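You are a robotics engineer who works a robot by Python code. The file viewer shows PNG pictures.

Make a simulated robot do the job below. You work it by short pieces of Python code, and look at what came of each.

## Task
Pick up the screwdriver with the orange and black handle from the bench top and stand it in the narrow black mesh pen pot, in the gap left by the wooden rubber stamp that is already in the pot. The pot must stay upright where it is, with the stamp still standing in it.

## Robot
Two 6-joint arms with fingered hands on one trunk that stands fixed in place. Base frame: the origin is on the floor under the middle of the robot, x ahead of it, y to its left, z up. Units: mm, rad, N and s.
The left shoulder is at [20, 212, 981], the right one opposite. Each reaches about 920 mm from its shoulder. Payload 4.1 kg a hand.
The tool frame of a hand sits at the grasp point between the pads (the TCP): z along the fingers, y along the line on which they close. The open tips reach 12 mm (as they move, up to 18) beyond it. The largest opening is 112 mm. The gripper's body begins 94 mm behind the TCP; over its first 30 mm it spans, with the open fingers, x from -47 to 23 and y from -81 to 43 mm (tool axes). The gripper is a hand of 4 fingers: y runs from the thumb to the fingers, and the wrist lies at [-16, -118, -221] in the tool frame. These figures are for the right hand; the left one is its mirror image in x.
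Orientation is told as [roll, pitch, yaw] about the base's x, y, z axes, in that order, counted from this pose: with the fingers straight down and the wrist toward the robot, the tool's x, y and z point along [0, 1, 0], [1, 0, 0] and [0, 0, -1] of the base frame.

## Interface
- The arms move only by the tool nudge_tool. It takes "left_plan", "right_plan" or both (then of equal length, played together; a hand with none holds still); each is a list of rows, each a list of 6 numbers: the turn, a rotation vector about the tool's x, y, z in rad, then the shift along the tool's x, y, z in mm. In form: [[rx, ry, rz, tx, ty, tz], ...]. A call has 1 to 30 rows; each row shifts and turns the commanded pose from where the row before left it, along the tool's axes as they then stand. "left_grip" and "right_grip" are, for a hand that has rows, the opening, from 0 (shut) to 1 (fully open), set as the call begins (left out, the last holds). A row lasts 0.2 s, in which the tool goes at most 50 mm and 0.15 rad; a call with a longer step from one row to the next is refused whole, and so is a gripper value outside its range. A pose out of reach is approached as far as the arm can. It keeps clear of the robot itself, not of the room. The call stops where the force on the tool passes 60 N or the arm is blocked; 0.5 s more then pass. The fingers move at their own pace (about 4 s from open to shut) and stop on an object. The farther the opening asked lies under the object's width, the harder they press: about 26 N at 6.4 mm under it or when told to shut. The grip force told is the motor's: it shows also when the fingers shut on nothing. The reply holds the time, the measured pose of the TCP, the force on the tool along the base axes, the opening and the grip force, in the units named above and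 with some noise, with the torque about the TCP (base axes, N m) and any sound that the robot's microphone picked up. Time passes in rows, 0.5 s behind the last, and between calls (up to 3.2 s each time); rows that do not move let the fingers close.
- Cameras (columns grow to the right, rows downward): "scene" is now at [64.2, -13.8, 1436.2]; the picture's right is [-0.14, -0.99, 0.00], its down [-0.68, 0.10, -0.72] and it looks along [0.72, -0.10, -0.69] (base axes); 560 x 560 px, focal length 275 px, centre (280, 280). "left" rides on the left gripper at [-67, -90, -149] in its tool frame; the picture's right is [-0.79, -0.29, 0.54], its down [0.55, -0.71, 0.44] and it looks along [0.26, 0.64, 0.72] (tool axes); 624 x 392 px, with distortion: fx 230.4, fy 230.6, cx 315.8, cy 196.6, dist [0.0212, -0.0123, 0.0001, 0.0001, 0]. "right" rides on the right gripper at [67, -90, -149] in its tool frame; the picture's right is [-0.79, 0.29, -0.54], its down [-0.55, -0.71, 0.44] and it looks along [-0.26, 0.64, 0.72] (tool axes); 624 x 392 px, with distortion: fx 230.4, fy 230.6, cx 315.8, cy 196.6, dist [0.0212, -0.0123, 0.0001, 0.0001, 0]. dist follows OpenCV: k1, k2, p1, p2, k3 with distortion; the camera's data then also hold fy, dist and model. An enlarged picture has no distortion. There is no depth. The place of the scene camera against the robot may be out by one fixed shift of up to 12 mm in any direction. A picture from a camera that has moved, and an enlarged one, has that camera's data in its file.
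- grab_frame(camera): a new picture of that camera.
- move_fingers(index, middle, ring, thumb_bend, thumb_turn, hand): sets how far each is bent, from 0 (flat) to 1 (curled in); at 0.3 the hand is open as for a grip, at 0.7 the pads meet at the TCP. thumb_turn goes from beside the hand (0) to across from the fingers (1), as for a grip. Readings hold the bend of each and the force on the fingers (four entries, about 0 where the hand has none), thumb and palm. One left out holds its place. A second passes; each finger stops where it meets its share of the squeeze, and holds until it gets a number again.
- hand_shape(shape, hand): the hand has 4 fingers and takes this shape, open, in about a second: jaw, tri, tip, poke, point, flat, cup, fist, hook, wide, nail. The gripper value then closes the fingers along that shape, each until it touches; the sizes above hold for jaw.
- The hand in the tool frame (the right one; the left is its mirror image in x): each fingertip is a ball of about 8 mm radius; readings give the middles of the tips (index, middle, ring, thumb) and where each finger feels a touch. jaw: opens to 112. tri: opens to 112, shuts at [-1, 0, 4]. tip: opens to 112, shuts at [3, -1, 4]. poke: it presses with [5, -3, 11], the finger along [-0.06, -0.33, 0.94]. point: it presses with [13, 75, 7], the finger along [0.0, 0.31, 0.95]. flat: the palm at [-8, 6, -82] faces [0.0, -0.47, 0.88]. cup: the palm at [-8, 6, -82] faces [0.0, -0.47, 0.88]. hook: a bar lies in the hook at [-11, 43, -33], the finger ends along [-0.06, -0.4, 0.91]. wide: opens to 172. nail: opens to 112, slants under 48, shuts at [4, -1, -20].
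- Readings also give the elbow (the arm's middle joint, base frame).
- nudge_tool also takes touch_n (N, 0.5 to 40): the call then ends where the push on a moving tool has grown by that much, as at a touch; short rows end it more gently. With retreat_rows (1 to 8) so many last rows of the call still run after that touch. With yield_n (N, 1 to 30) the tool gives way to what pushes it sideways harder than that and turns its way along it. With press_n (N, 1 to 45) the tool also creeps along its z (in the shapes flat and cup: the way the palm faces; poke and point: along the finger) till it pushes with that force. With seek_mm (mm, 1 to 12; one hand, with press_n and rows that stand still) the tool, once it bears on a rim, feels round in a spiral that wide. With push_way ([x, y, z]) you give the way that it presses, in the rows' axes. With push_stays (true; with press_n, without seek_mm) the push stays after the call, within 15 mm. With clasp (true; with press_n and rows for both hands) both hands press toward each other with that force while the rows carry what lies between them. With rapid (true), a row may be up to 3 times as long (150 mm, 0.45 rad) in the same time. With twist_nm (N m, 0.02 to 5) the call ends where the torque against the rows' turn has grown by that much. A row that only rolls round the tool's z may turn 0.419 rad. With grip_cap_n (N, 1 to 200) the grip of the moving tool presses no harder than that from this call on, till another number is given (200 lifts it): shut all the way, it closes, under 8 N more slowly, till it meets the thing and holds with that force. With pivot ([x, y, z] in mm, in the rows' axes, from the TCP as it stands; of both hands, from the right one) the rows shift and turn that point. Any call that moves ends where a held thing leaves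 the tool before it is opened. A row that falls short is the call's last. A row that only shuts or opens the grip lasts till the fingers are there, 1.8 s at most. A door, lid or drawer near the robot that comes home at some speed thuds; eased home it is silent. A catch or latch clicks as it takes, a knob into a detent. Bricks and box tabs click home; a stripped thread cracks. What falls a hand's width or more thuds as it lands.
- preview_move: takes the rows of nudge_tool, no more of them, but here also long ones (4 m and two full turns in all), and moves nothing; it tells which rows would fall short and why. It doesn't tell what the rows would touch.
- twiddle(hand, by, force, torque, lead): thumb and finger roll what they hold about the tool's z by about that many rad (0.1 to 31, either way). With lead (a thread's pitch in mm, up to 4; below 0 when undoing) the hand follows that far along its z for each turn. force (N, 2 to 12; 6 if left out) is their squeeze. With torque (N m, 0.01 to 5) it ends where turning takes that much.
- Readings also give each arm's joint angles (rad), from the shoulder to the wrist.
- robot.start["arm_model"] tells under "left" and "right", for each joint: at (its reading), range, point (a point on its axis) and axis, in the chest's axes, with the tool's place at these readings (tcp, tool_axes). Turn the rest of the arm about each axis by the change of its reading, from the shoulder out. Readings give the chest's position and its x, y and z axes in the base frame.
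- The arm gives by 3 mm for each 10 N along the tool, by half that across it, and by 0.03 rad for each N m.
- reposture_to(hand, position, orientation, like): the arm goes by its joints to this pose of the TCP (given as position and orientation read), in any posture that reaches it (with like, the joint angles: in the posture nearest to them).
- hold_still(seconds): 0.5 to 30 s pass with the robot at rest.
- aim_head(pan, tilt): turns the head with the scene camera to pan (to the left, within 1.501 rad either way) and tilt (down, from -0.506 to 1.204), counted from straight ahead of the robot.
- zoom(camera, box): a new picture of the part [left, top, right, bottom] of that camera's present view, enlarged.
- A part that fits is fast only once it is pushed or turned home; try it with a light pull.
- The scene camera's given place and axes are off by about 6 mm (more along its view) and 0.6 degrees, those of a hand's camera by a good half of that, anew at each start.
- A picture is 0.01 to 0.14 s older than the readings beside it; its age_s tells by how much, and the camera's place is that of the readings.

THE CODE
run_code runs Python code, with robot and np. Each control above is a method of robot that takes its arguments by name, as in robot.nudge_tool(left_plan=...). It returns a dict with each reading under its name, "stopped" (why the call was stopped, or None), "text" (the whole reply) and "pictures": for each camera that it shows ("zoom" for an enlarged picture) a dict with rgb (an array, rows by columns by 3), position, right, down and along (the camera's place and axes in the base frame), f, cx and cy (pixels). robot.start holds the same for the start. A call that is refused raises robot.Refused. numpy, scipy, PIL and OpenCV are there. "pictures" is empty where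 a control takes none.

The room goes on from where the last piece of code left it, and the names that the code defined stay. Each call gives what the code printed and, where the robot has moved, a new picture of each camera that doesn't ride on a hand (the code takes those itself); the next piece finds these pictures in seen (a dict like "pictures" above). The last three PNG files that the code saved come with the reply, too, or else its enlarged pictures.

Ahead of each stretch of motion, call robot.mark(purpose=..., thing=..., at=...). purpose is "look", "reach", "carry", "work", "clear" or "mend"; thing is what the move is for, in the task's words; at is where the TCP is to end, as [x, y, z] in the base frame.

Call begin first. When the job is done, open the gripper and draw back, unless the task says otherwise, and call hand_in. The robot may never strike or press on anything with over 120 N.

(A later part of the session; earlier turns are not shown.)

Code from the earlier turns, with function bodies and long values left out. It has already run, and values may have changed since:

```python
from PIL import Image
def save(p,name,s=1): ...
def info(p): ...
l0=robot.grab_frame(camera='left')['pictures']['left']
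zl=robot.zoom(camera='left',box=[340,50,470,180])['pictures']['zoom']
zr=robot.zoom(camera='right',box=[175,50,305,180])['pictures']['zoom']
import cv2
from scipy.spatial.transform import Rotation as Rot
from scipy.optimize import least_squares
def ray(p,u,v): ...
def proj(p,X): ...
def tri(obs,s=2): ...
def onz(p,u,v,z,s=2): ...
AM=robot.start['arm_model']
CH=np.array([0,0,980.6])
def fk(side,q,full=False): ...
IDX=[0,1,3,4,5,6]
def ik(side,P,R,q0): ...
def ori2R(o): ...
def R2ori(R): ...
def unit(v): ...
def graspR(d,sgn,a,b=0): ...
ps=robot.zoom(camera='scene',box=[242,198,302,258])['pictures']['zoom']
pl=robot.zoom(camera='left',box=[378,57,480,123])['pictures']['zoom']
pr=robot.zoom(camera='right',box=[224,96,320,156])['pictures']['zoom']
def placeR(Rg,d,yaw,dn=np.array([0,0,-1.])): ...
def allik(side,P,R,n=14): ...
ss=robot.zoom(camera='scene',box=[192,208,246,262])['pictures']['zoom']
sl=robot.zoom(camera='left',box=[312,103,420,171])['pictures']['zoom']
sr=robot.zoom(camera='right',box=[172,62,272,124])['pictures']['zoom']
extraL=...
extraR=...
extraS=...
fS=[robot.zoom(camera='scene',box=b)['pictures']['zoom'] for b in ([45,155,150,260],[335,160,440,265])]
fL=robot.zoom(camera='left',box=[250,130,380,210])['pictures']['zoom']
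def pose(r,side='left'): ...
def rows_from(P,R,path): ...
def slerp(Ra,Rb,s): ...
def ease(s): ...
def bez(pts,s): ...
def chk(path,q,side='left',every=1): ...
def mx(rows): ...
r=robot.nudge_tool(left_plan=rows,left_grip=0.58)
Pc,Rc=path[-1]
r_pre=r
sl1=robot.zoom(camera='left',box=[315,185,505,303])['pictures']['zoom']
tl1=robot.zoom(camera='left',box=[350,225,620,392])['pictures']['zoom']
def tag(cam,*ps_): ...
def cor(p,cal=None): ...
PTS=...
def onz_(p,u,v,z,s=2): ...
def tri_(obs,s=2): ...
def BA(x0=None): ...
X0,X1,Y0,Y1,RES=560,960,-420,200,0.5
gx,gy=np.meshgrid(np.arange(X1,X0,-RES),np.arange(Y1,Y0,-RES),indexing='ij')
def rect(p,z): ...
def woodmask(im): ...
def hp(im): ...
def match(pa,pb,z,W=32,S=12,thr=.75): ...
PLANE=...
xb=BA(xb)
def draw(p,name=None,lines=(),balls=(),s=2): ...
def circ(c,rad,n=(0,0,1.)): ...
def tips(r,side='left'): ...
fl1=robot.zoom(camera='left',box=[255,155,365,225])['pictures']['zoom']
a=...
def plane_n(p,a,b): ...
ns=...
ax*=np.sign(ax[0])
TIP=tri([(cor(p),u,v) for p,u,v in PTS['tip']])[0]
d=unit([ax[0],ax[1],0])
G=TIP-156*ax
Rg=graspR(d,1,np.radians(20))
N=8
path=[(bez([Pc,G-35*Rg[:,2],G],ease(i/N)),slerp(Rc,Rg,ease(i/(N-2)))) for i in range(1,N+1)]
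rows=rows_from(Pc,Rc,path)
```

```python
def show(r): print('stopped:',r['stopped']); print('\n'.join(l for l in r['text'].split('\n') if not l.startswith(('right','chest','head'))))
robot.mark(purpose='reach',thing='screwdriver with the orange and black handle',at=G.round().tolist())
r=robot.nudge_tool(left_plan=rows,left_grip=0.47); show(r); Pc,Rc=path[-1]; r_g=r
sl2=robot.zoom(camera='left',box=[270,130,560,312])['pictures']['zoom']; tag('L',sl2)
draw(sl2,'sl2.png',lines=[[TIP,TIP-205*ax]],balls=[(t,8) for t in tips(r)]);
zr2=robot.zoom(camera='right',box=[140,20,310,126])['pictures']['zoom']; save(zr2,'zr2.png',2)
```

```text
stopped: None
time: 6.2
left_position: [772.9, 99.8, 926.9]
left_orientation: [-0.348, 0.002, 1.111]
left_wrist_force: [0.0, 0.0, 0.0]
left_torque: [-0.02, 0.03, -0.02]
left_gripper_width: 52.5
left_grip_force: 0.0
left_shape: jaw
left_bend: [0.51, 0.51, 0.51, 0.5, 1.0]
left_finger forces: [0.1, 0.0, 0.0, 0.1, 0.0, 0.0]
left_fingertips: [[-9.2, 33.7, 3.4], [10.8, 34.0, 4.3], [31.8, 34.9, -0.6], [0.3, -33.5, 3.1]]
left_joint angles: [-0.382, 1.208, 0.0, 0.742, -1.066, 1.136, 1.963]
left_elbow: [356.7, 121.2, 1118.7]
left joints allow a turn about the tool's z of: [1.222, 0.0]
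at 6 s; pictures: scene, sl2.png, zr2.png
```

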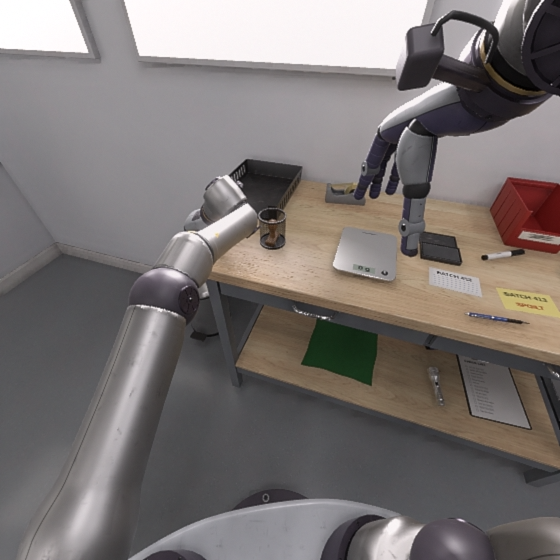

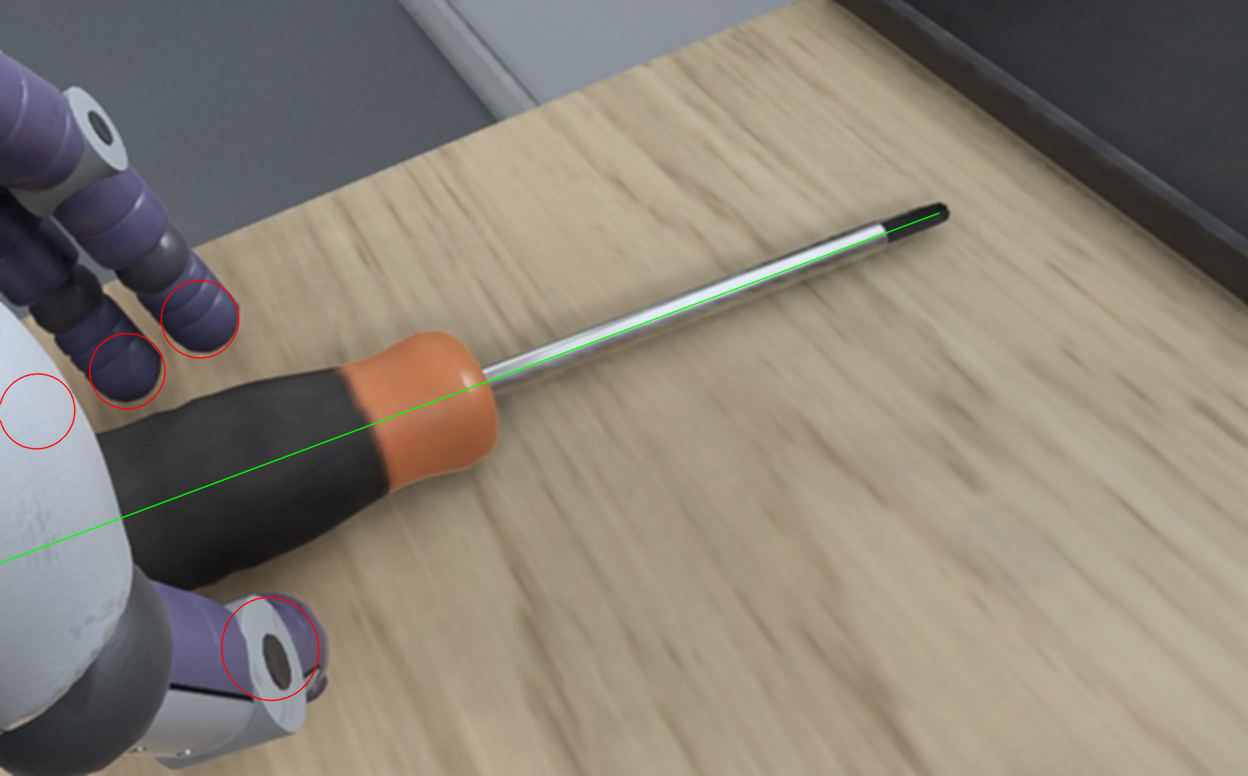

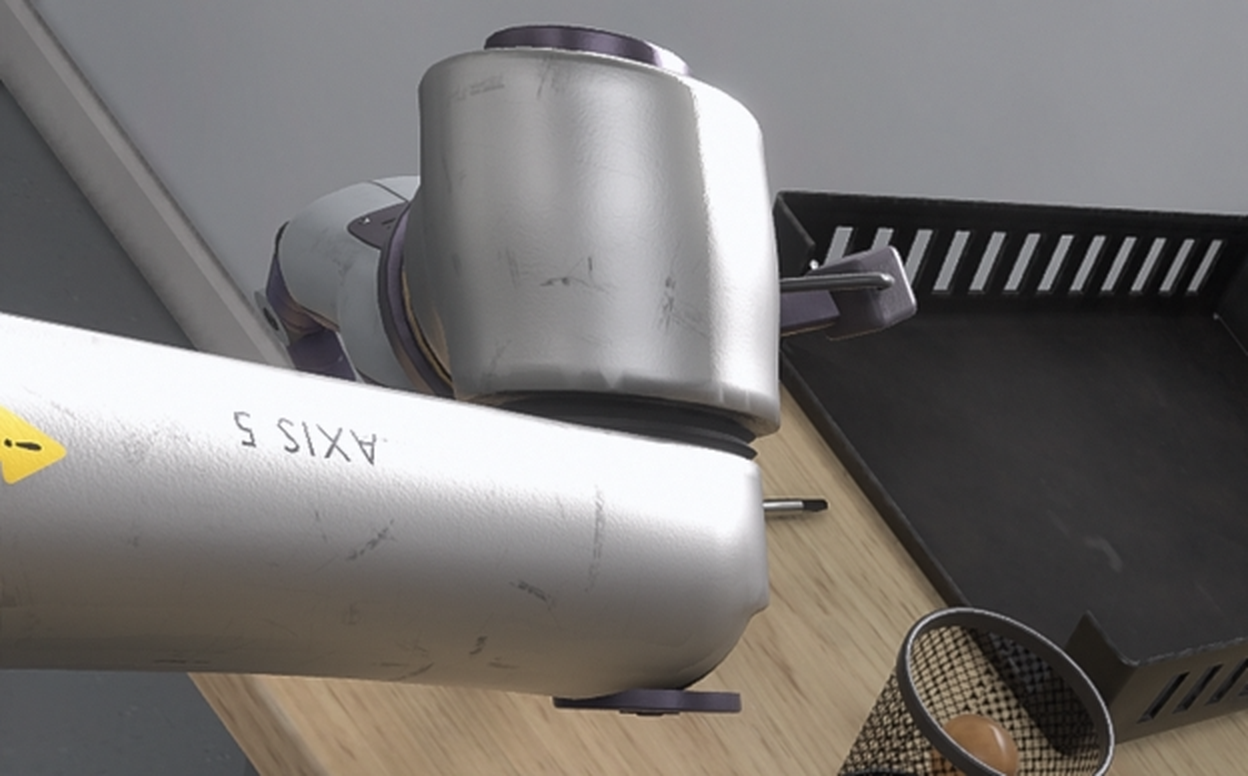

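```python
PTS['tip'].append((sl2,948,210)); PTS['blk'].append((sl2,884,233))
for pa,pb in [(sl2,tl1),(sl2,zr)]:
    m=match(pa,pb,xb[18]); print(len(m)); PLANE+=m[:8]
xb=BA(xb)
TIP=tri([(cor(p),u,v) for p,u,v in PTS['tip']])[0]
P,R=pose(r); print('axis pt',TIP-156*ax,'in tool',R.T@(TIP-156*ax-P),'tips',np.array(tips(r)).round(1))
def tcp_from_cam(p):
    A0=np.c_[l0['right'],l0['down'],l0['along']]; A=np.c_[p['right'],p['down'],p['along']]; P0,R0_=pose(robot.start)
    D=A@np.linalg.inv(A0); return np.array(p['position'])+D@(P0-l0['position']),D@R0_
print(tcp_from_cam(sl2)[0],tcp_from_cam(sl1)[0])
```

```text
1
2
[[ -3.4   6.6   9.2 -10.7  -4.6 -16.4]
 [  0.    3.4   0.2  -1.8   6.1  -3.2]
 [  4.4   0.7  -0.1  -1.7   5.8   0.1]]
zt,px,py,zrim,r,zb [ 902.7  767.7  -83.8 1000.4   39.3  913. ] [2.5 1.6 1.3 2.5 0.2 2.5] rms 0.53
tip (array([914. ,  32.7, 908.6]), [0.4, 0.5, 0.3, 0.4, 0.9])
blk (array([901.9,  39. , 908.8]), [0.3, 0.1, 0.3, 0.5, 0.9])
hole (array([744.5, 118. , 933.9]), [0.1, 0.1, 0.1, 0.1])
lip (array([887.9, -82.6, 966.9]), [0.2, 0.3, 0.1])
lipL (array([967.9,  92.8, 968.9]), [0.7, 0.6, 0.8, 0.7])
corL (array([983.8, 116.3, 967. ]), [0.5, 0.5, 0.1, 0.4])
corR (array([ 883. , -110.2,  962.9]), [0.5, 1.0, 0.8])
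knot (array([ 777.4, -166.6,  903. ]), [0.2, 0.2, 0.0])
axis pt [774.067 100.977 918.236] in tool [2.462 1.59  8.32 ] tips [[796.6 125.6 926.8]
 [780.2 134.1 919.1]
 [761.4 144.4 916.5]
 [758.7  69.4 924. ]]
[773.033 100.955 926.651] [ 738.201  117.183 1003.533]
at 6 s; pictures: none, as the robot has not moved
```

```python
Pn=Pc+np.array([0,0.5,-3.5])-1.0*d
robot.mark(purpose='reach',thing='screwdriver with the orange and black handle',at=(P+Pn-Pc).round().tolist())
path=[(Pn,Rc)]*7
r=robot.nudge_tool(left_plan=rows_from(Pc,Rc,path),left_grip=0.0,grip_cap_n=20); show(r); Pc,Rc=path[-1]
sl3=robot.zoom(camera='left',box=[270,130,560,312])['pictures']['zoom']; tag('L',sl3)
draw(sl3,'sl3.png',lines=[[TIP,TIP-205*ax]],balls=[(t,8) for t in tips(r)]);
```

```text
stopped: None
time: 8.0
left_position: [771.8, 101.7, 922.8]
left_orientation: [-0.348, 0.002, 1.111]
left_wrist_force: [-0.9, 0.4, 0.7]
left_mean force: [-0.23, 0.32, 0.35]
left_torque: [-0.01, -0.04, 0.01]
left_gripper_width: 25.5
left_grip_force: 20.3
left_shape: jaw
left_bend: [0.62, 0.62, 0.66, 0.58, 1.0]
left_finger forces: [11.1, 6.0, 0.6, 0.0, 17.8, 0.1]
left_fingertips: [[-7.9, 19.3, 4.3], [10.5, 18.6, 4.2], [30.1, 14.2, 1.3], [-0.1, -23.0, 3.2]]
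left_touch: [[-7.8, 14.3, 6.2], [10.2, 13.2, 4.0], [25.3, 10.3, 1.4], [0.1, -18.0, 3.1]]
left_joint angles: [-0.379, 1.197, 0.0, 0.78, -1.079, 1.121, 1.99]
left_elbow: [353.7, 122.4, 1122.6]
left joints allow a turn about the tool's z of: [1.222, 0.0]
at 8 s; pictures: scene, sl3.png
```

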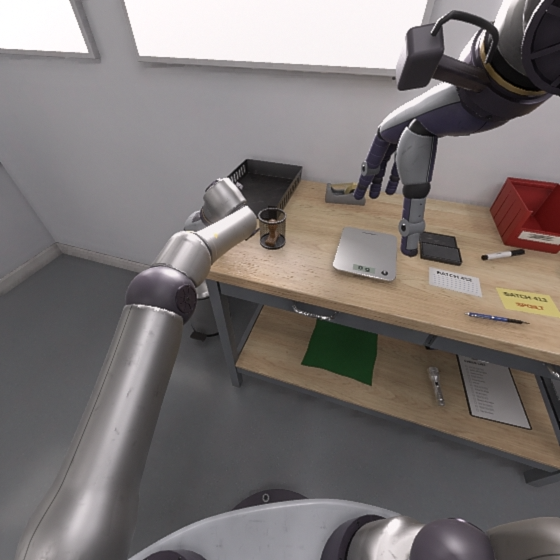

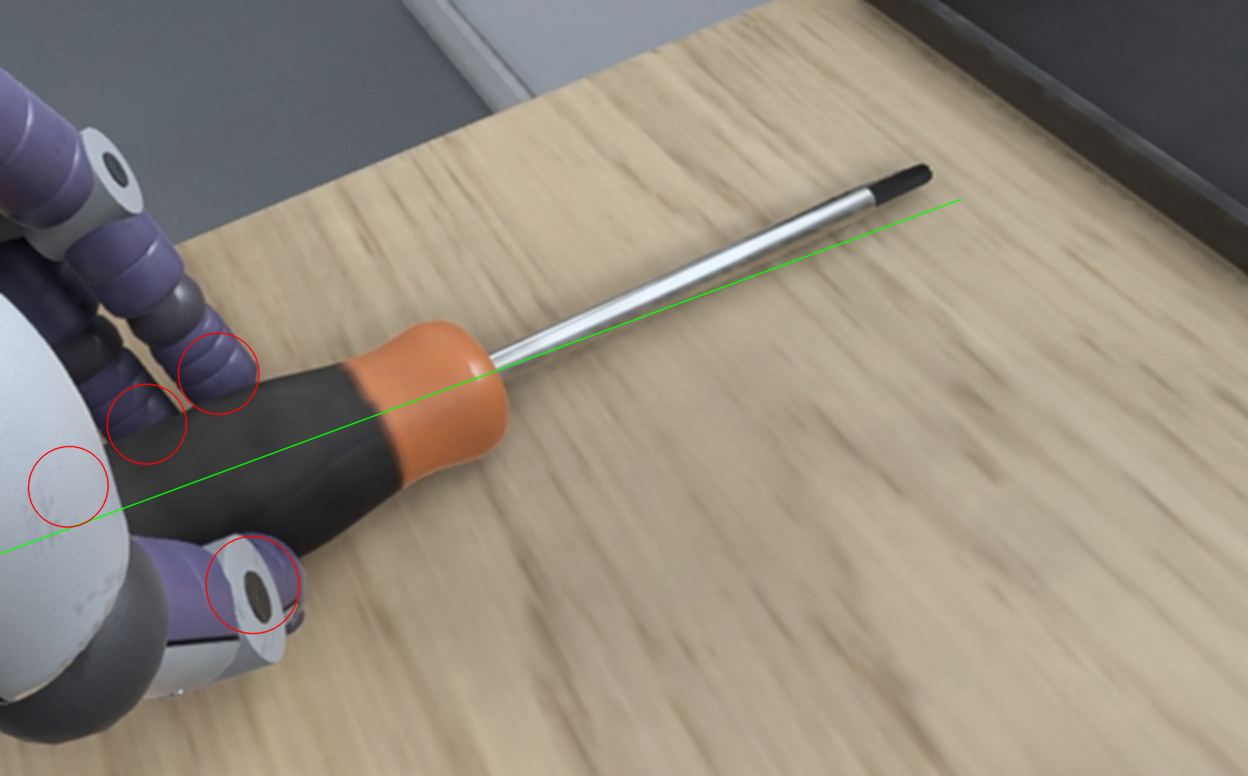

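```python
r_held=r
ZT,POT,ZR=xb[18],np.array([xb[19],xb[20],0]),xb[21]
def stamp_lines(c,yaw,L=32,W=13.5,z0=6,z1_=22):
    u=np.array([np.cos(yaw),np.sin(yaw),0]); n=np.array([-u[1],u[0],0]); out=[]
    cs=[c+a*L*u+b*W*n for a,b in [(1,1),(1,-1),(-1,-1),(-1,1),(1,1)]]
    for z in (z0,z1_): out.append([p+[0,0,ZT+z] for p in cs])
    return out+[[p+[0,0,ZT+z0],p+[0,0,ZT+z1_]] for p in cs[:4]]
kn=tri([(cor(ps),568,497),(cor(pl),619,352),(cor(pr),638,362)]); print(kn)
SY=np.radians(-26.5)
def potlines(): return [circ(POT+[0,0,ZR],39.3),circ(POT+[0,0,ZT],40.8),circ(POT+[0,0,ZT+3],38)]+stamp_lines(POT,SY)
for p,n in ((ps,'a'),(pl,'b'),(pr,'c')): draw(p,'o'+n+'.png',lines=potlines(),balls=[(kn[0],16)])
nrm=np.array([-np.sin(SY),np.cos(SY),0]); UP=np.array([0,0,1.])
P,R=pose(r); piv=np.array([1.5,-2,5.]); 
o,dd=ray(cor(sl3),931/2,171/2); ts=np.linspace(150,300,3000); k=np.argmin(np.abs(np.linalg.norm(o+ts[:,None]*dd-(P+R@piv),axis=1)-157.5)); tipT=R.T@(o+ts[k]*dd-P); tT=unit(tipT-piv); print(tipT,tT,o+ts[k]*dd)
lean=np.radians(9); dn=-UP*np.cos(lean)-nrm*np.sin(lean)
for yaw in (-20,-15,-10,-5,0,10):
    Rp=placeR(np.eye(3),tT,np.radians(yaw),dn)
    for tp in (POT+28*nrm+[0,0,ZR+20],POT+19*nrm+[0,0,ZT+3]):
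        print(yaw,(tp-Rp@tipT).round(),[q[IDX].round(2) for q in allik('left',tp-Rp@tipT,Rp)])
```

```text
(array([767.4, -83.8, 968.2]), [0.2, 0.3, 0.3])
[-143.441    8.828   65.676] [-0.92   0.069  0.385] [916.615  39.811 909.959]
-20 [ 786.  -37. 1177.] []
-20 [ 782.  -45. 1062.] [array([-0.26,  1.17,  0.28,  0.75,  0.99, -2.37]), array([-0.15,  1.06,  0.87, -2.03, -0.79,  0.19])]
-15 [ 786.  -37. 1177.] []
-15 [ 782.  -45. 1062.] [array([-0.18,  0.99,  1.02, -1.94, -0.65,  0.12]), array([-0.29,  1.07,  0.51,  0.75,  0.81, -2.39])]
-10 [ 786.  -38. 1177.] []
-10 [ 782.  -46. 1062.] [array([-0.32,  1.02,  0.64,  0.71,  0.66, -2.36]), array([-0.22,  0.95,  1.12, -1.83, -0.52,  0.04])]
-5 [ 786.  -38. 1177.] []
-5 [ 782.  -46. 1062.] [array([-0.26,  0.92,  1.2 , -1.7 , -0.39, -0.04]), array([-0.36,  0.98,  0.74,  0.65,  0.53, -2.28])]
0 [ 786.  -38. 1177.] [array([-0.26,  1.05,  0.45, -2.65, -0.71,  1.05])]
0 [ 782.  -46. 1062.] [array([-0.4 ,  0.96,  0.82,  0.54,  0.4 , -2.14]), array([-0.31,  0.9 ,  1.25, -1.52, -0.27, -0.17])]
10 [ 786.  -39. 1177.] [array([-0.52,  1.04,  0.4 , -0.11,  0.65, -1.42])]
10 [ 782.  -47. 1062.] [array([-0.47,  0.92,  1.09, -0.34,  0.07, -1.2 ]), array([-0.46,  0.92,  1.13, -0.48,  0.04, -1.06])]
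at 8 s; pictures: oa.png, ob.png, oc.png
```

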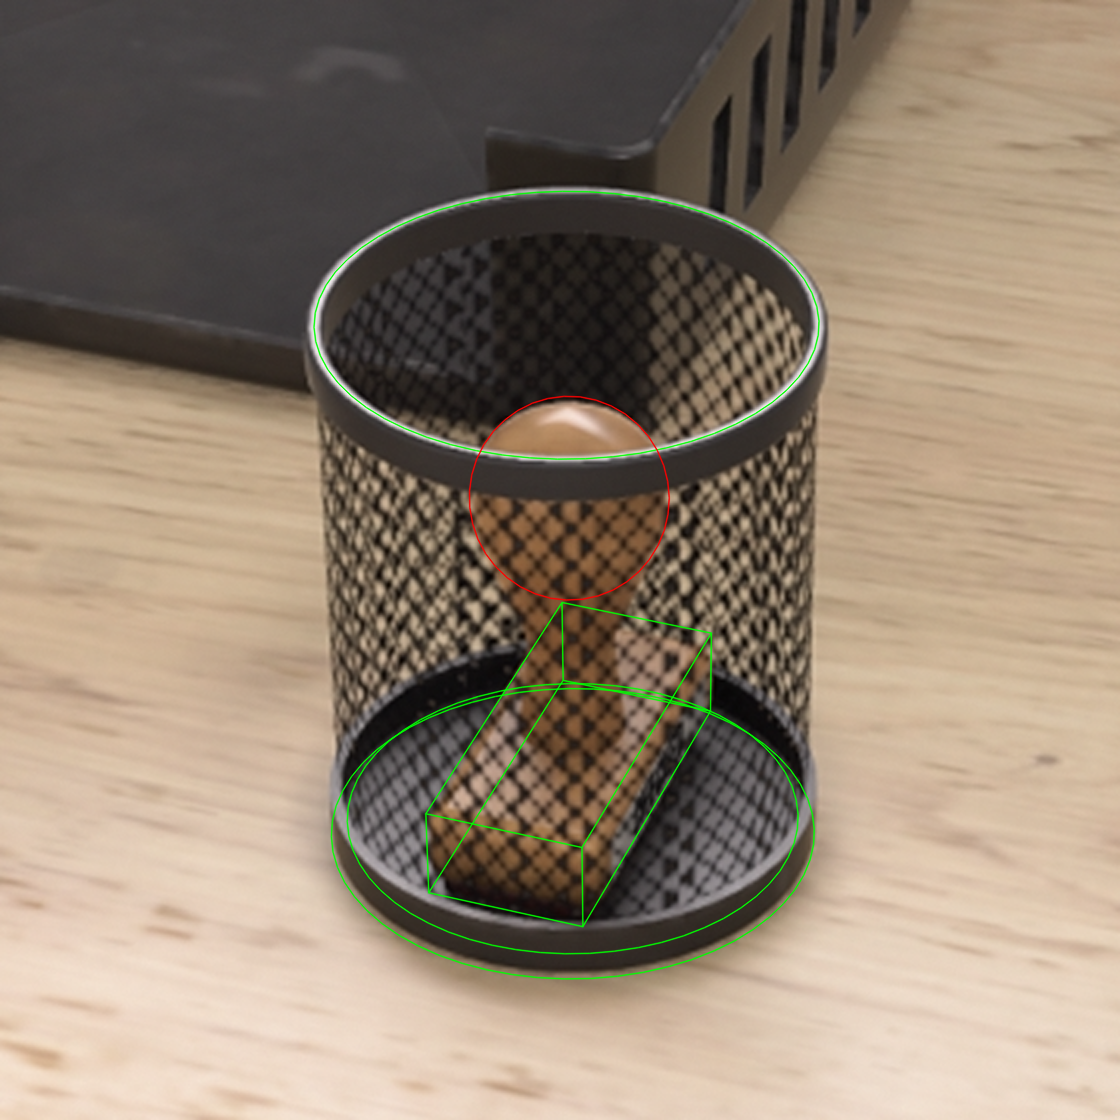

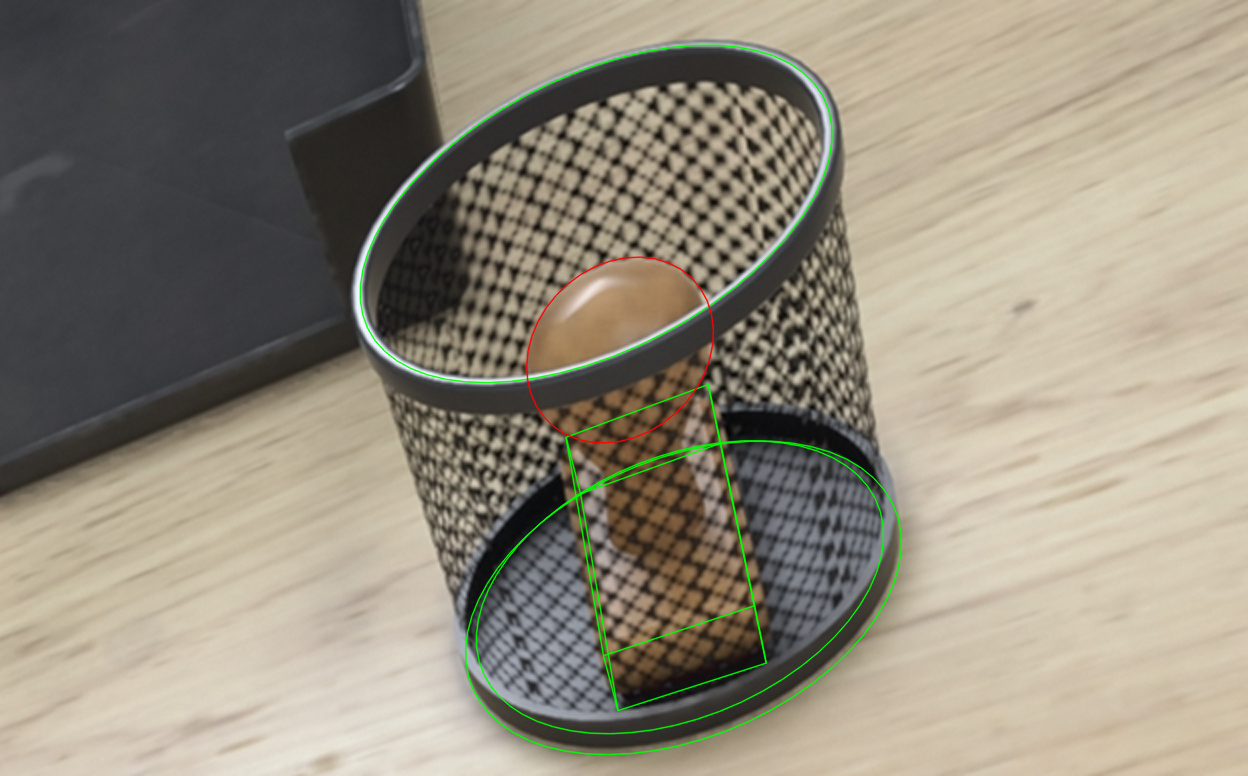

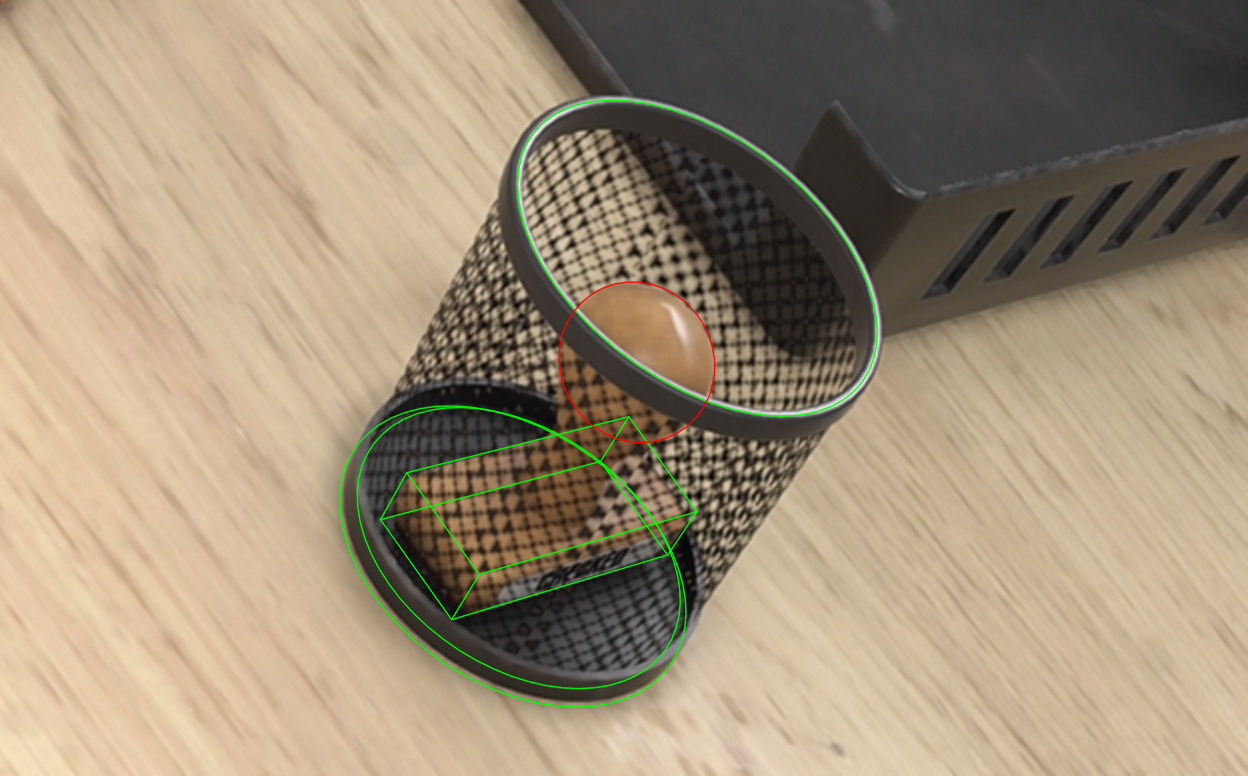

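```python
SY=np.radians(-24); uu=np.array([np.cos(SY),np.sin(SY),0]); nrm=np.array([-np.sin(SY),np.cos(SY),0])
def potlines(): return [circ(POT+[0,0,ZR],39.3),circ(POT+[0,0,ZT+10.3],39.3)]+stamp_lines(POT,SY,30,15)
def sd_pose(u_,n_,z_,lu,ln,yaw):
    up=unit(UP+uu*np.tan(np.radians(lu))+nrm*np.tan(np.radians(ln)))
    Rp=placeR(np.eye(3),tT,np.radians(yaw),-up); tp=POT+u_*uu+n_*nrm+[0,0,z_]
    return tp-Rp@tipT,Rp
def smin(q,side='left'):
    p,r_=fk(side,q); J=[]
    for i in IDX:
        q2=np.array(q,float); q2[i]+=1e-4; p2,r2=fk(side,q2); J.append(np.r_[(p2-p)/300,Rot.from_matrix(r2@r_.T).as_rotvec()]/1e-4)
    J=np.array(J); return np.linalg.svd(J)[1][-1]*np.sign(np.linalg.det(J))
print('now',smin(r['left_joint angles']))
for yaw in (-10,-15,-20,-25):
    for args in [(0,27,ZR+20,-10,8),(0,27,ZR+20,-20,8),(0,27,ZR+20,-30,8),(0,25,ZR-40,-10,8),(0,20,ZT+3,0,9)]:
        Pp,Rp=sd_pose(*args,yaw); print(yaw,args[3],Pp.round(),[(q[IDX].round(2),round(smin(q),3)) for q in allik('left',Pp,Rp)])
```

```text
now -0.11005248288267336
-10 -10 [ 757.  -29. 1174.] [(array([-0.28,  0.76,  1.26, -1.58, -0.48, -0.22]), np.float64(0.127)), (array([-0.35,  0.82,  0.78,  0.83,  0.58, -2.5 ]), np.float64(-0.186))]
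-10 -20 [ 733.  -20. 1166.] [(array([-0.33,  0.67,  1.55, -0.93, -0.59, -0.92]), np.float64(0.213))]
-10 -30 [ 710.  -11. 1154.] [(array([-0.18,  0.69,  1.37,  2.05,  0.72,  2.35]), np.float64(-0.225)), (array([-0.34,  0.66,  1.73, -0.65, -0.85, -1.27]), np.float64(0.321))]
-10 -10 [ 756.  -31. 1114.] [(array([-0.3 ,  0.83,  0.93,  1.08,  0.53, -2.8 ]), np.float64(-0.177)), (array([-0.28,  0.78,  1.41, -1.27, -0.5 , -0.57]), np.float64(0.158))]
-10 0 [ 780.  -44. 1062.] [(array([-0.22,  0.94,  1.15, -1.79, -0.51, -0.  ]), np.float64(0.117)), (array([-0.32,  1.  ,  0.67,  0.74,  0.65, -2.39]), np.float64(-0.179))]
-15 -10 [ 757.  -29. 1174.] [(array([-0.23,  0.79,  1.18, -1.72, -0.6 , -0.12]), np.float64(0.141)), (array([-0.32,  0.86,  0.68,  0.86,  0.71, -2.54]), np.float64(-0.185))]
-15 -20 [ 733.  -19. 1166.] [(array([-0.27,  0.69,  1.51, -1.14, -0.66, -0.79]), np.float64(0.215))]
-15 -30 [ 710.  -11. 1154.] [(array([-0.28,  0.67,  1.71, -0.84, -0.88, -1.18]), np.float64(0.31)), (array([-0.17,  0.7 ,  1.29,  1.87,  0.77,  2.48]), np.float64(-0.236))]
-15 -10 [ 756.  -31. 1114.] [(array([-0.23,  0.81,  1.35, -1.46, -0.6 , -0.44]), np.float64(0.167)), (array([-0.27,  0.86,  0.85,  1.06,  0.65, -2.81]), np.float64(-0.2))]
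-15 0 [ 780.  -43. 1062.] [(array([-0.29,  1.05,  0.54,  0.77,  0.8 , -2.42]), np.float64(-0.153)), (array([-0.18,  0.98,  1.05, -1.91, -0.64,  0.08]), np.float64(0.127))]
-20 -10 [ 757.  -28. 1174.] [(array([-0.29,  0.91,  0.55,  0.86,  0.86, -2.55]), np.float64(-0.159)), (array([-0.2 ,  0.84,  1.07, -1.84, -0.73, -0.03]), np.float64(0.146))]
-20 -20 [ 733.  -19. 1166.] [(array([-0.22,  0.72,  1.45, -1.33, -0.74, -0.67]), np.float64(0.217))]
-20 -30 [ 710.  -10. 1154.] [(array([-0.15,  0.73,  1.21,  1.72,  0.83,  2.6 ]), np.float64(-0.251)), (array([-0.23,  0.69,  1.67, -1.02, -0.91, -1.09]), np.float64(0.299))]
-20 -10 [ 756.  -30. 1114.] [(array([-0.19,  0.84,  1.27, -1.62, -0.7 , -0.33]), np.float64(0.174)), (array([-0.25,  0.9 ,  0.75,  1.04,  0.79, -2.8 ]), np.float64(-0.204))]
-20 0 [ 780.  -43. 1062.] [(array([-0.26,  1.14,  0.34,  0.77,  0.97, -2.41]), np.float64(-0.093)), (array([-0.15,  1.04,  0.91, -2.  , -0.78,  0.15]), np.float64(0.121))]
-25 -10 [ 757.  -28. 1174.] [(array([-0.16,  0.91,  0.92, -1.94, -0.87,  0.06]), np.float64(0.132)), (array([-0.27,  1.01,  0.33,  0.86,  1.04, -2.51]), np.float64(-0.093))]
-25 -20 [ 733.  -18. 1166.] [(array([-0.18,  0.76,  1.37, -1.49, -0.83, -0.56]), np.float64(0.217))]
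-25 -30 [ 710.  -10. 1154.] [(array([-0.18,  0.71,  1.6 , -1.2 , -0.96, -1.  ]), np.float64(0.289)), (array([-0.14,  0.76,  1.12,  1.58,  0.91,  2.7 ]), np.float64(-0.265))]
-25 -10 [ 756.  -30. 1114.] [(array([-0.15,  0.89,  1.15, -1.76, -0.82, -0.23]), np.float64(0.173)), (array([-0.22,  0.96,  0.62,  1.01,  0.92, -2.77]), np.float64(-0.182))]
-25 0 [ 780.  -42. 1062.] [(array([-0.12,  1.14,  0.67, -2.1 , -0.95,  0.26]), np.float64(0.076))]
at 8 s; pictures: none, as the robot has not moved
```

```python
YAW=-8
Pp,Rp=sd_pose(0,27,ZR+25,-9,8,YAW)
qp,e=ik('left',Pp,Rp,[-.35,.82,0,.78,.83,.58,-2.5]); print(qp,e)
P,R=pose(r); qg,e=ik('left',P,R,r['left_joint angles'])
print('total turn',Rot.from_matrix(Rp@R.T).as_rotvec(), np.linalg.norm(Rot.from_matrix(Rp@R.T).as_rotvec()))
def chk2(path,q):
    for i,(p,r_) in enumerate(path):
        q,e=ik('left',p,r_,q); pts=fk('left',q,True)[2]
        print(i,p.round(),q[IDX].round(2),round(e,1),round(smin(q),2),'tip',(p+r_@tipT).round(),'cam',(p+r_@[-67,-90,-149]).round(),'wrist',pts[5].round(),'elb',pts[3].round())
    return q
print('joint'); chk2([fk('left',qg+(qp-qg)*s) for s in np.linspace(0,1,11)],qg)
print('cart'); chk2([(bez([P,P+[-10,0,130],Pp+[0,50,10],Pp],s),slerp(R,Rp,s)) for s in np.linspace(0,1,15)],qg);
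```

```text
[-0.378  0.823  0.     0.759  0.73   0.552 -2.382] 2.681754294404131e-13
total turn [ 1.975 -0.744 -1.934] 2.862835291218986
joint
0 [772. 102. 923.] [-0.38  1.19  0.78 -1.08  1.12  1.99] 0.0 -0.11 tip [917.  40. 910.] cam [ 743.   16. 1086.] wrist [ 638.   37. 1125.] elb [ 354.  122. 1123.]
1 [751.  83. 918.] [-0.38  1.16  0.78 -0.9   1.06  1.55] 0.0 -0.11 tip [865. -21. 882.] cam [ 722.    3. 1084.] wrist [ 636.   53. 1140.] elb [ 350.  128. 1135.]
2 [732.  64. 921.] [-0.38  1.12  0.78 -0.72  1.    1.12] 0.0 -0.12 tip [801. -71. 876.] cam [ 692.   -6. 1089.] wrist [ 634.   69. 1153.] elb [ 346.  134. 1147.]
3 [719.  48. 932.] [-0.38  1.08  0.78 -0.54  0.95  0.68] 0.0 -0.12 tip [ 735. -102.  883.] cam [ 657.   -7. 1099.] wrist [ 629.   82. 1164.] elb [ 341.  141. 1158.]
4 [711.  32. 948.] [-0.38  1.05  0.77 -0.36  0.89  0.24] 0.0 -0.14 tip [ 680. -114.  896.] cam [ 624.    1. 1110.] wrist [ 624.   94. 1175.] elb [ 336.  147. 1170.]
5 [711.  18. 969.] [-0.38  1.01  0.77 -0.17  0.83 -0.2 ] 0.0 -0.15 tip [ 642. -111.  908.] cam [ 597.   16. 1117.] wrist [ 618.  104. 1186.] elb [ 331.  153. 1181.]
6 [717.   3. 996.] [-0.38  0.97  0.77  0.01  0.78 -0.63] 0.0 -0.17 tip [ 629. -100.  915.] cam [ 580.   33. 1119.] wrist [ 610.  112. 1196.] elb [ 325.  160. 1191.]
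7 [ 727.  -10. 1030.] [-0.38  0.93  0.77  0.19  0.72 -1.07] 0.0 -0.19 tip [641. -88. 924.] cam [ 575.   50. 1120.] wrist [ 603.  118. 1207.] elb [ 318.  166. 1202.]
8 [ 740.  -21. 1073.] [-0.38  0.9   0.76  0.37  0.67 -1.51] 0.0 -0.2 tip [675. -79. 941.] cam [ 581.   63. 1122.] wrist [ 594.  122. 1218.] elb [ 311.  173. 1212.]
9 [ 752.  -29. 1123.] [-0.38  0.86  0.76  0.55  0.61 -1.94] 0.0 -0.2 tip [724. -71. 973.] cam [ 595.   73. 1130.] wrist [ 585.  125. 1230.] elb [ 304.  180. 1222.]
10 [ 760.  -31. 1180.] [-0.38  0.82  0.76  0.73  0.55 -2.38] 0.0 -0.18 tip [ 779.  -59. 1025.] cam [ 614.   81. 1147.] wrist [ 575.  127. 1244.] elb [ 296.  186. 1231.]
cart
0 [772. 102. 923.] [-0.38  1.19  0.78 -1.08  1.12  1.99] 0.0 -0.11 tip [917.  40. 910.] cam [ 743.   16. 1086.] wrist [ 638.   37. 1125.] elb [ 354.  122. 1123.]
1 [770. 100. 951.] [-0.39  1.09  1.01 -1.28  1.03  2.04] 0.0 -0.16 tip [906.  21. 935.] cam [ 720.   -2. 1098.] wrist [ 616.   28. 1136.] elb [ 340.  136. 1159.]
2 [768.  97. 978.] [-0.4   1.01  1.17 -1.48  0.98  2.06] 0.0 -0.2 tip [893.   2. 958.] cam [ 695.  -16. 1108.] wrist [ 595.   22. 1145.] elb [ 328.  148. 1183.]
3 [ 766.   91. 1006.] [-0.4   0.94  1.29 -1.67  0.94  2.06] 0.0 -0.22 tip [878. -16. 977.] cam [ 671.  -27. 1114.] wrist [ 575.   20. 1152.] elb [ 317.  160. 1202.]
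4 [ 765.   84. 1032.] [-0.39  0.88  1.39 -1.87  0.9   2.05] 0.0 -0.24 tip [863. -33. 993.] cam [ 649.  -33. 1118.] wrist [ 557.   21. 1158.] elb [ 307.  172. 1217.]
5 [ 764.   75. 1058.] [-0.38  0.83  1.45 -2.06  0.85  2.03] 0.0 -0.26 tip [ 848.  -48. 1006.] cam [ 628.  -35. 1121.] wrist [ 542.   26. 1164.] elb [ 299.  185. 1228.]
6 [ 763.   65. 1082.] [-0.36  0.79  1.49 -2.25  0.79  2.  ] 0.0 -0.26 tip [ 833.  -61. 1017.] cam [ 609.  -33. 1122.] wrist [ 530.   33. 1170.] elb [ 292.  197. 1237.]
7 [ 762.   54. 1104.] [-0.33  0.76  1.5  -2.44  0.71  1.97] 0.0 -0.26 tip [ 818.  -70. 1024.] cam [ 595.  -26. 1123.] wrist [ 522.   44. 1176.] elb [ 286.  209. 1243.]
8 [ 761.   42. 1124.] [-0.31  0.73  1.48 -2.65  0.61  1.97] 0.0 -0.25 tip [ 805.  -77. 1030.] cam [ 584.  -15. 1124.] wrist [ 518.   56. 1184.] elb [ 282.  220. 1247.]
9 [ 761.   30. 1141.] [-0.29  0.72  1.43 -2.86  0.48  1.98] 2.3 -0.22 tip [ 794.  -80. 1033.] cam [ 578.   -1. 1126.] wrist [ 518.   67. 1194.] elb [ 280.  228. 1249.]
10 [ 760.   18. 1156.] [-0.31  0.72  1.34 -2.86  0.34  1.81] 18.7 -0.16 tip [ 785.  -81. 1035.] cam [ 576.   15. 1128.] wrist [ 521.   62. 1218.] elb [ 279.  222. 1250.]
11 [ 760.    5. 1167.] [-0.32  0.73  1.24 -2.86  0.17  1.64] 33.2 -0.09 tip [ 779.  -78. 1034.] cam [ 579.   32. 1132.] wrist [ 527.   59. 1242.] elb [ 281.  217. 1248.]
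12 [ 760.   -7. 1175.] [-0.43  0.71  1.33 -0.48 -0.25 -0.89] 0.0 0.12 tip [ 776.  -74. 1033.] cam [ 587.   49. 1136.] wrist [ 542.  109. 1222.] elb [ 265.  195. 1263.]
13 [ 760.  -19. 1180.] [-0.36  0.72  1.34 -1.09 -0.32 -0.48] 0.0 0.12 tip [ 776.  -67. 1030.] cam [ 599.   66. 1141.] wrist [ 557.  119. 1233.] elb [ 275.  209. 1254.]
14 [ 760.  -31. 1180.] [-0.29  0.76  1.23 -1.64 -0.44 -0.12] 0.0 0.11 tip [ 779.  -59. 1025.] cam [ 614.   81. 1147.] wrist [ 575.  127. 1244.] elb [ 292.  219. 1238.]
at 8 s; pictures: none, as the robot has not moved
```

```python
import time
def full(x): q=np.zeros(7); q[IDX]=x; return q
def fkJ(q,side='left'):
    m=AM[side]; R_=np.eye(3); t=np.zeros(3); A=[];B=[]
    for i in IDX:
        a=unit(m['axis'][i]); p=np.array(m['point'][i]); A.append(R_@a); B.append(R_@p+t)
        th=q[i]-m['at'][i]; K=np.array([[0,-a[2],a[1]],[a[2],0,-a[0]],[-a[1],a[0],0]]); Ri=np.eye(3)+np.sin(th)*K+(1-np.cos(th))*K@K
        t=t+R_@(p-Ri@p); R_=R_@Ri
    p=R_@np.array(m['tcp'])+t; A=np.array(A); J=np.c_[np.cross(A,p-np.array(B))/300,A]
    return p+CH,R_@np.array(m['tool_axes']).T,np.linalg.svd(J,compute_uv=False)[-1]*np.sign(np.linalg.det(J))
from math import comb
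DEG=6; S=np.linspace(0,1,25)
def Bm(S): return np.array([[comb(DEG,k)*s**k*(1-s)**(DEG-k) for k in range(DEG+1)] for s in S])
BM=Bm(S)
def ctrl(x): return np.vstack([qg[IDX],x.reshape(-1,6),qp[IDX]])
def cost(x):
    Q=BM@ctrl(x); F=[fkJ(full(q)) for q in Q]; p=np.array([f[0] for f in F]); Rs=np.array([f[1] for f in F]); sv=np.array([f[2] for f in F]); tp=p+Rs@tipT
    w=Rot.from_matrix(Rs[1:]@Rs[:-1].transpose(0,2,1)).as_rotvec()
    trav=np.r_[0,np.cumsum(np.linalg.norm(np.diff(tp[:,:2],axis=0),axis=1))]
    need=np.minimum(tp[0,2]+1.3*trav,ZR+25+20*np.minimum(1,(1-S)*6))
    return np.concatenate([w.ravel()*10,np.diff(p,axis=0).ravel()/15,np.diff(tp,axis=0).ravel()/20,np.diff(Q,axis=0).ravel()*3,np.diff(w,axis=0).ravel()*20,np.diff(p,2,axis=0).ravel()/8,
        np.maximum(0,sv+.15)[2:]*40,np.maximum(0,need-tp[:,2])/4])
t0=time.time(); x0=np.array([qg[IDX]+(qp-qg)[IDX]*k/DEG for k in range(1,DEG)]).ravel()
so=least_squares(cost,x0,max_nfev=40); print(time.time()-t0,so.cost)
Sd=np.linspace(0,1,301); Qd=Bm(Sd)@ctrl(so.x); Fd=[fkJ(full(q)) for q in Qd]
dw=np.array([np.linalg.norm(Rot.from_matrix(b[1]@a[1].T).as_rotvec()) for a,b in zip(Fd[:-1],Fd[1:])]); dp=np.array([np.linalg.norm(b[0]-a[0]) for a,b in zip(Fd[:-1],Fd[1:])]); print(dw.sum(),dp.sum())
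arc=np.r_[0,np.cumsum(np.hypot(dw/.15,dp/30))]; v=np.ones(30); v[:3]=[.25,.55,.85]; v[-3:]=[.85,.55,.25]
Sk=np.interp(np.cumsum(v)/v.sum()*arc[-1],arc,Sd); path=[fk('left',full(q)) for q in Bm(Sk)@ctrl(so.x)]
path=[(p,Rot.from_matrix(r_).as_matrix()) for p,r_ in path]
chk2(path,qg); rows=rows_from(P,R,path); print(mx(rows))
```

```text
3.7889277935028076 47.90222170684742
3.215549364847421 341.23245763930373
0 [772. 102. 927.] [-0.38  1.17  0.81 -1.07  1.09  1.98] 0.0 -0.12 tip [915.  37. 915.] cam [ 741.   18. 1091.] wrist [ 636.   42. 1130.] elb [ 352.  127. 1130.]
1 [771. 104. 937.] [-0.37  1.12  0.87 -1.06  1.04  1.94] 0.0 -0.13 tip [910.  30. 925.] cam [ 735.   24. 1102.] wrist [ 633.   53. 1141.] elb [ 348.  137. 1144.]
2 [768. 105. 952.] [-0.36  1.06  0.93 -1.03  0.97  1.86] 0.0 -0.14 tip [902.  21. 943.] cam [ 727.   33. 1119.] wrist [ 627.   71. 1157.] elb [ 341.  150. 1163.]
3 [766. 107. 970.] [-0.35  1.    0.98 -0.97  0.89  1.76] 0.0 -0.15 tip [890.  10. 964.] cam [ 717.   44. 1138.] wrist [ 620.   93. 1174.] elb [ 333.  165. 1180.]
4 [763. 108. 987.] [-0.33  0.95  1.   -0.9   0.83  1.63] 0.0 -0.15 tip [878.  -0. 985.] cam [ 706.   54. 1156.] wrist [ 615.  114. 1190.] elb [ 326.  177. 1193.]
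5 [ 762.  109. 1004.] [-0.32  0.91  1.01 -0.82  0.76  1.49] 0.0 -0.15 tip [ 865.  -10. 1006.] cam [ 696.   64. 1173.] wrist [ 610.  133. 1203.] elb [ 320.  188. 1203.]
6 [ 761.  110. 1020.] [-0.31  0.88  1.01 -0.74  0.71  1.32] 0.0 -0.14 tip [ 851.  -20. 1026.] cam [ 686.   73. 1186.] wrist [ 607.  150. 1214.] elb [ 315.  196. 1210.]
7 [ 761.  110. 1034.] [-0.3   0.86  0.99 -0.64  0.66  1.15] 0.0 -0.14 tip [ 837.  -28. 1042.] cam [ 675.   80. 1197.] wrist [ 604.  165. 1222.] elb [ 311.  202. 1215.]
8 [ 762.  109. 1046.] [-0.29  0.84  0.97 -0.55  0.62  0.96] 0.0 -0.14 tip [ 822.  -36. 1055.] cam [ 665.   86. 1204.] wrist [ 602.  177. 1227.] elb [ 309.  207. 1218.]
9 [ 764.  108. 1057.] [-0.28  0.83  0.95 -0.47  0.59  0.78] 0.0 -0.14 tip [ 808.  -44. 1064.] cam [ 656.   89. 1208.] wrist [ 600.  186. 1231.] elb [ 308.  210. 1219.]
10 [ 766.  105. 1066.] [-0.28  0.83  0.93 -0.38  0.56  0.59] 0.0 -0.14 tip [ 796.  -50. 1068.] cam [ 647.   91. 1209.] wrist [ 600.  192. 1234.] elb [ 308.  211. 1220.]
11 [ 769.  102. 1075.] [-0.28  0.83  0.9  -0.3   0.53  0.41] 0.0 -0.14 tip [ 784.  -56. 1070.] cam [ 639.   91. 1208.] wrist [ 599.  195. 1235.] elb [ 308.  212. 1220.]
12 [ 771.   97. 1083.] [-0.28  0.83  0.88 -0.23  0.51  0.23] 0.0 -0.15 tip [ 774.  -60. 1070.] cam [ 632.   90. 1206.] wrist [ 598.  195. 1237.] elb [ 308.  211. 1220.]
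13 [ 774.   92. 1091.] [-0.29  0.83  0.86 -0.17  0.49  0.06] 0.0 -0.15 tip [ 766.  -64. 1068.] cam [ 625.   89. 1204.] wrist [ 598.  194. 1238.] elb [ 308.  209. 1220.]
14 [ 777.   86. 1100.] [-0.29  0.83  0.84 -0.1   0.47 -0.1 ] 0.0 -0.15 tip [ 760.  -68. 1066.] cam [ 620.   87. 1201.] wrist [ 597.  191. 1240.] elb [ 307.  207. 1220.]
15 [ 779.   79. 1109.] [-0.3   0.83  0.82 -0.04  0.45 -0.26] 0.0 -0.16 tip [ 755.  -70. 1063.] cam [ 615.   85. 1198.] wrist [ 596.  188. 1243.] elb [ 307.  205. 1221.]
16 [ 781.   72. 1119.] [-0.31  0.83  0.81  0.01  0.44 -0.42] 0.0 -0.17 tip [ 752.  -72. 1061.] cam [ 611.   82. 1195.] wrist [ 594.  183. 1245.] elb [ 306.  203. 1221.]
17 [ 782.   64. 1128.] [-0.32  0.83  0.79  0.07  0.43 -0.58] 0.0 -0.18 tip [ 750.  -74. 1059.] cam [ 607.   80. 1192.] wrist [ 592.  178. 1248.] elb [ 305.  200. 1223.]
18 [ 782.   57. 1138.] [-0.33  0.83  0.78  0.13  0.42 -0.74] 0.0 -0.19 tip [ 749.  -74. 1057.] cam [ 604.   78. 1190.] wrist [ 590.  173. 1251.] elb [ 303.  198. 1224.]
19 [ 782.   48. 1148.] [-0.34  0.83  0.77  0.2   0.41 -0.91] 0.0 -0.2 tip [ 749.  -75. 1055.] cam [ 602.   76. 1187.] wrist [ 588.  167. 1254.] elb [ 302.  195. 1226.]
20 [ 782.   40. 1157.] [-0.35  0.83  0.76  0.26  0.41 -1.08] 0.0 -0.19 tip [ 750.  -74. 1053.] cam [ 600.   75. 1184.] wrist [ 585.  162. 1256.] elb [ 300.  193. 1228.]
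21 [ 780.   31. 1165.] [-0.36  0.82  0.75  0.34  0.41 -1.25] 0.0 -0.18 tip [ 751.  -73. 1051.] cam [ 599.   74. 1181.] wrist [ 582.  156. 1258.] elb [ 299.  192. 1229.]
22 [ 778.   22. 1172.] [-0.36  0.82  0.75  0.41  0.42 -1.43] 0.0 -0.18 tip [ 753.  -72. 1048.] cam [ 599.   74. 1176.] wrist [ 580.  151. 1258.] elb [ 297.  191. 1231.]
23 [ 775.   13. 1177.] [-0.37  0.82  0.75  0.48  0.43 -1.61] 0.0 -0.17 tip [ 756.  -70. 1044.] cam [ 599.   74. 1172.] wrist [ 578.  146. 1257.] elb [ 296.  190. 1232.]
24 [ 772.    3. 1180.] [-0.37  0.82  0.75  0.55  0.45 -1.79] 0.0 -0.17 tip [ 760.  -68. 1040.] cam [ 601.   75. 1166.] wrist [ 576.  142. 1256.] elb [ 296.  189. 1232.]
25 [ 769.   -6. 1182.] [-0.37  0.82  0.75  0.62  0.48 -1.97] 0.0 -0.17 tip [ 764.  -66. 1036.] cam [ 603.   77. 1161.] wrist [ 575.  137. 1253.] elb [ 295.  189. 1233.]
26 [ 766.  -16. 1182.] [-0.38  0.82  0.75  0.67  0.5  -2.14] 0.0 -0.18 tip [ 769.  -64. 1032.] cam [ 607.   78. 1155.] wrist [ 575.  133. 1250.] elb [ 296.  188. 1232.]
27 [ 763.  -23. 1181.] [-0.38  0.82  0.76  0.71  0.53 -2.27] 0.0 -0.18 tip [ 774.  -62. 1028.] cam [ 610.   80. 1151.] wrist [ 574.  130. 1247.] elb [ 296.  187. 1232.]
28 [ 761.  -28. 1180.] [-0.38  0.82  0.76  0.73  0.54 -2.35] 0.0 -0.18 tip [ 777.  -60. 1026.] cam [ 613.   81. 1148.] wrist [ 574.  128. 1245.] elb [ 296.  187. 1231.]
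29 [ 760.  -31. 1180.] [-0.38  0.82  0.76  0.73  0.55 -2.38] 0.0 -0.18 tip [ 779.  -59. 1025.] cam [ 614.   81. 1147.] wrist [ 575.  127. 1244.] elb [ 296.  186. 1231.]
(np.float64(0.125), np.float64(18.0))
at 8 s; pictures: none, as the robot has not moved
```

```python
pv=robot.preview_move(left_plan=rows)['text']; print(pv)
if pv.startswith('every row is in reach'):
    robot.mark(purpose='carry',thing='screwdriver with the orange and black handle',at=path[-1][0].round().tolist())
    r=robot.nudge_tool(left_plan=rows); show(r); Pc,Rc=path[-1]; print(Pc,R2ori(Rc))
    P,R=pose(r)
    l4=robot.grab_frame(camera='left')['pictures']['left']; tag('L',l4)
    zr4=robot.zoom(camera='right',box=[215,15,435,155])['pictures']['zoom']; tag('R',zr4)
    zs4=robot.zoom(camera='scene',box=[195,115,335,255])['pictures']['zoom']; tag('S',zs4)
    for p,n in ((l4,'a'),(zr4,'b'),(zs4,'c')): draw(p,'o'+n+'.png',lines=potlines()[:2]+[[P+R@tipT,P+R@piv]])
```

```text
every row is in reach
left fingertips at the last pose, as now bent (base frame): [[759.0, -50.0, 1172.0], [764.0, -49.0, 1190.0], [768.0, -43.0, 1208.0], [767.0, -8.0, 1175.0]]
stopped: stopped in row 8 (left hand): the held thing left the tool; the commanded pose is now the measured one
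time: 9.8
left_position: [759.8, 112.4, 1020.2]
left_orientation: [-0.469, 0.035, 0.549]
left_wrist_force: [0.3, -0.5, 0.6]
left_torque: [0.0, 0.01, 0.01]
left_gripper_width: 9.1
left_grip_force: 0.0
left_shape: jaw
left_bend: [0.68, 0.69, 0.7, 0.65, 1.0]
left_finger forces: [0.0, 0.0, 0.0, 0.0, 0.0, 0.1]
left_fingertips: [[-6.9, 10.4, 3.3], [10.7, 9.5, 3.5], [28.2, 9.3, -0.4], [0.9, -13.0, 2.6]]
left_joint angles: [-0.305, 0.869, 0.0, 1.026, -0.747, 0.702, 1.332]
left_elbow: [312.8, 197.7, 1213.2]
left joints allow a turn about the tool's z of: [0.349, -0.349]
stopped in row 8 (left hand): the held thing left the tool; the commanded pose is now the measured one
[ 759.772  -30.546 1179.628] [ 1.29  -0.105 -1.731]
at 10 s; pictures: scene, oa.png, ob.png, oc.png
```

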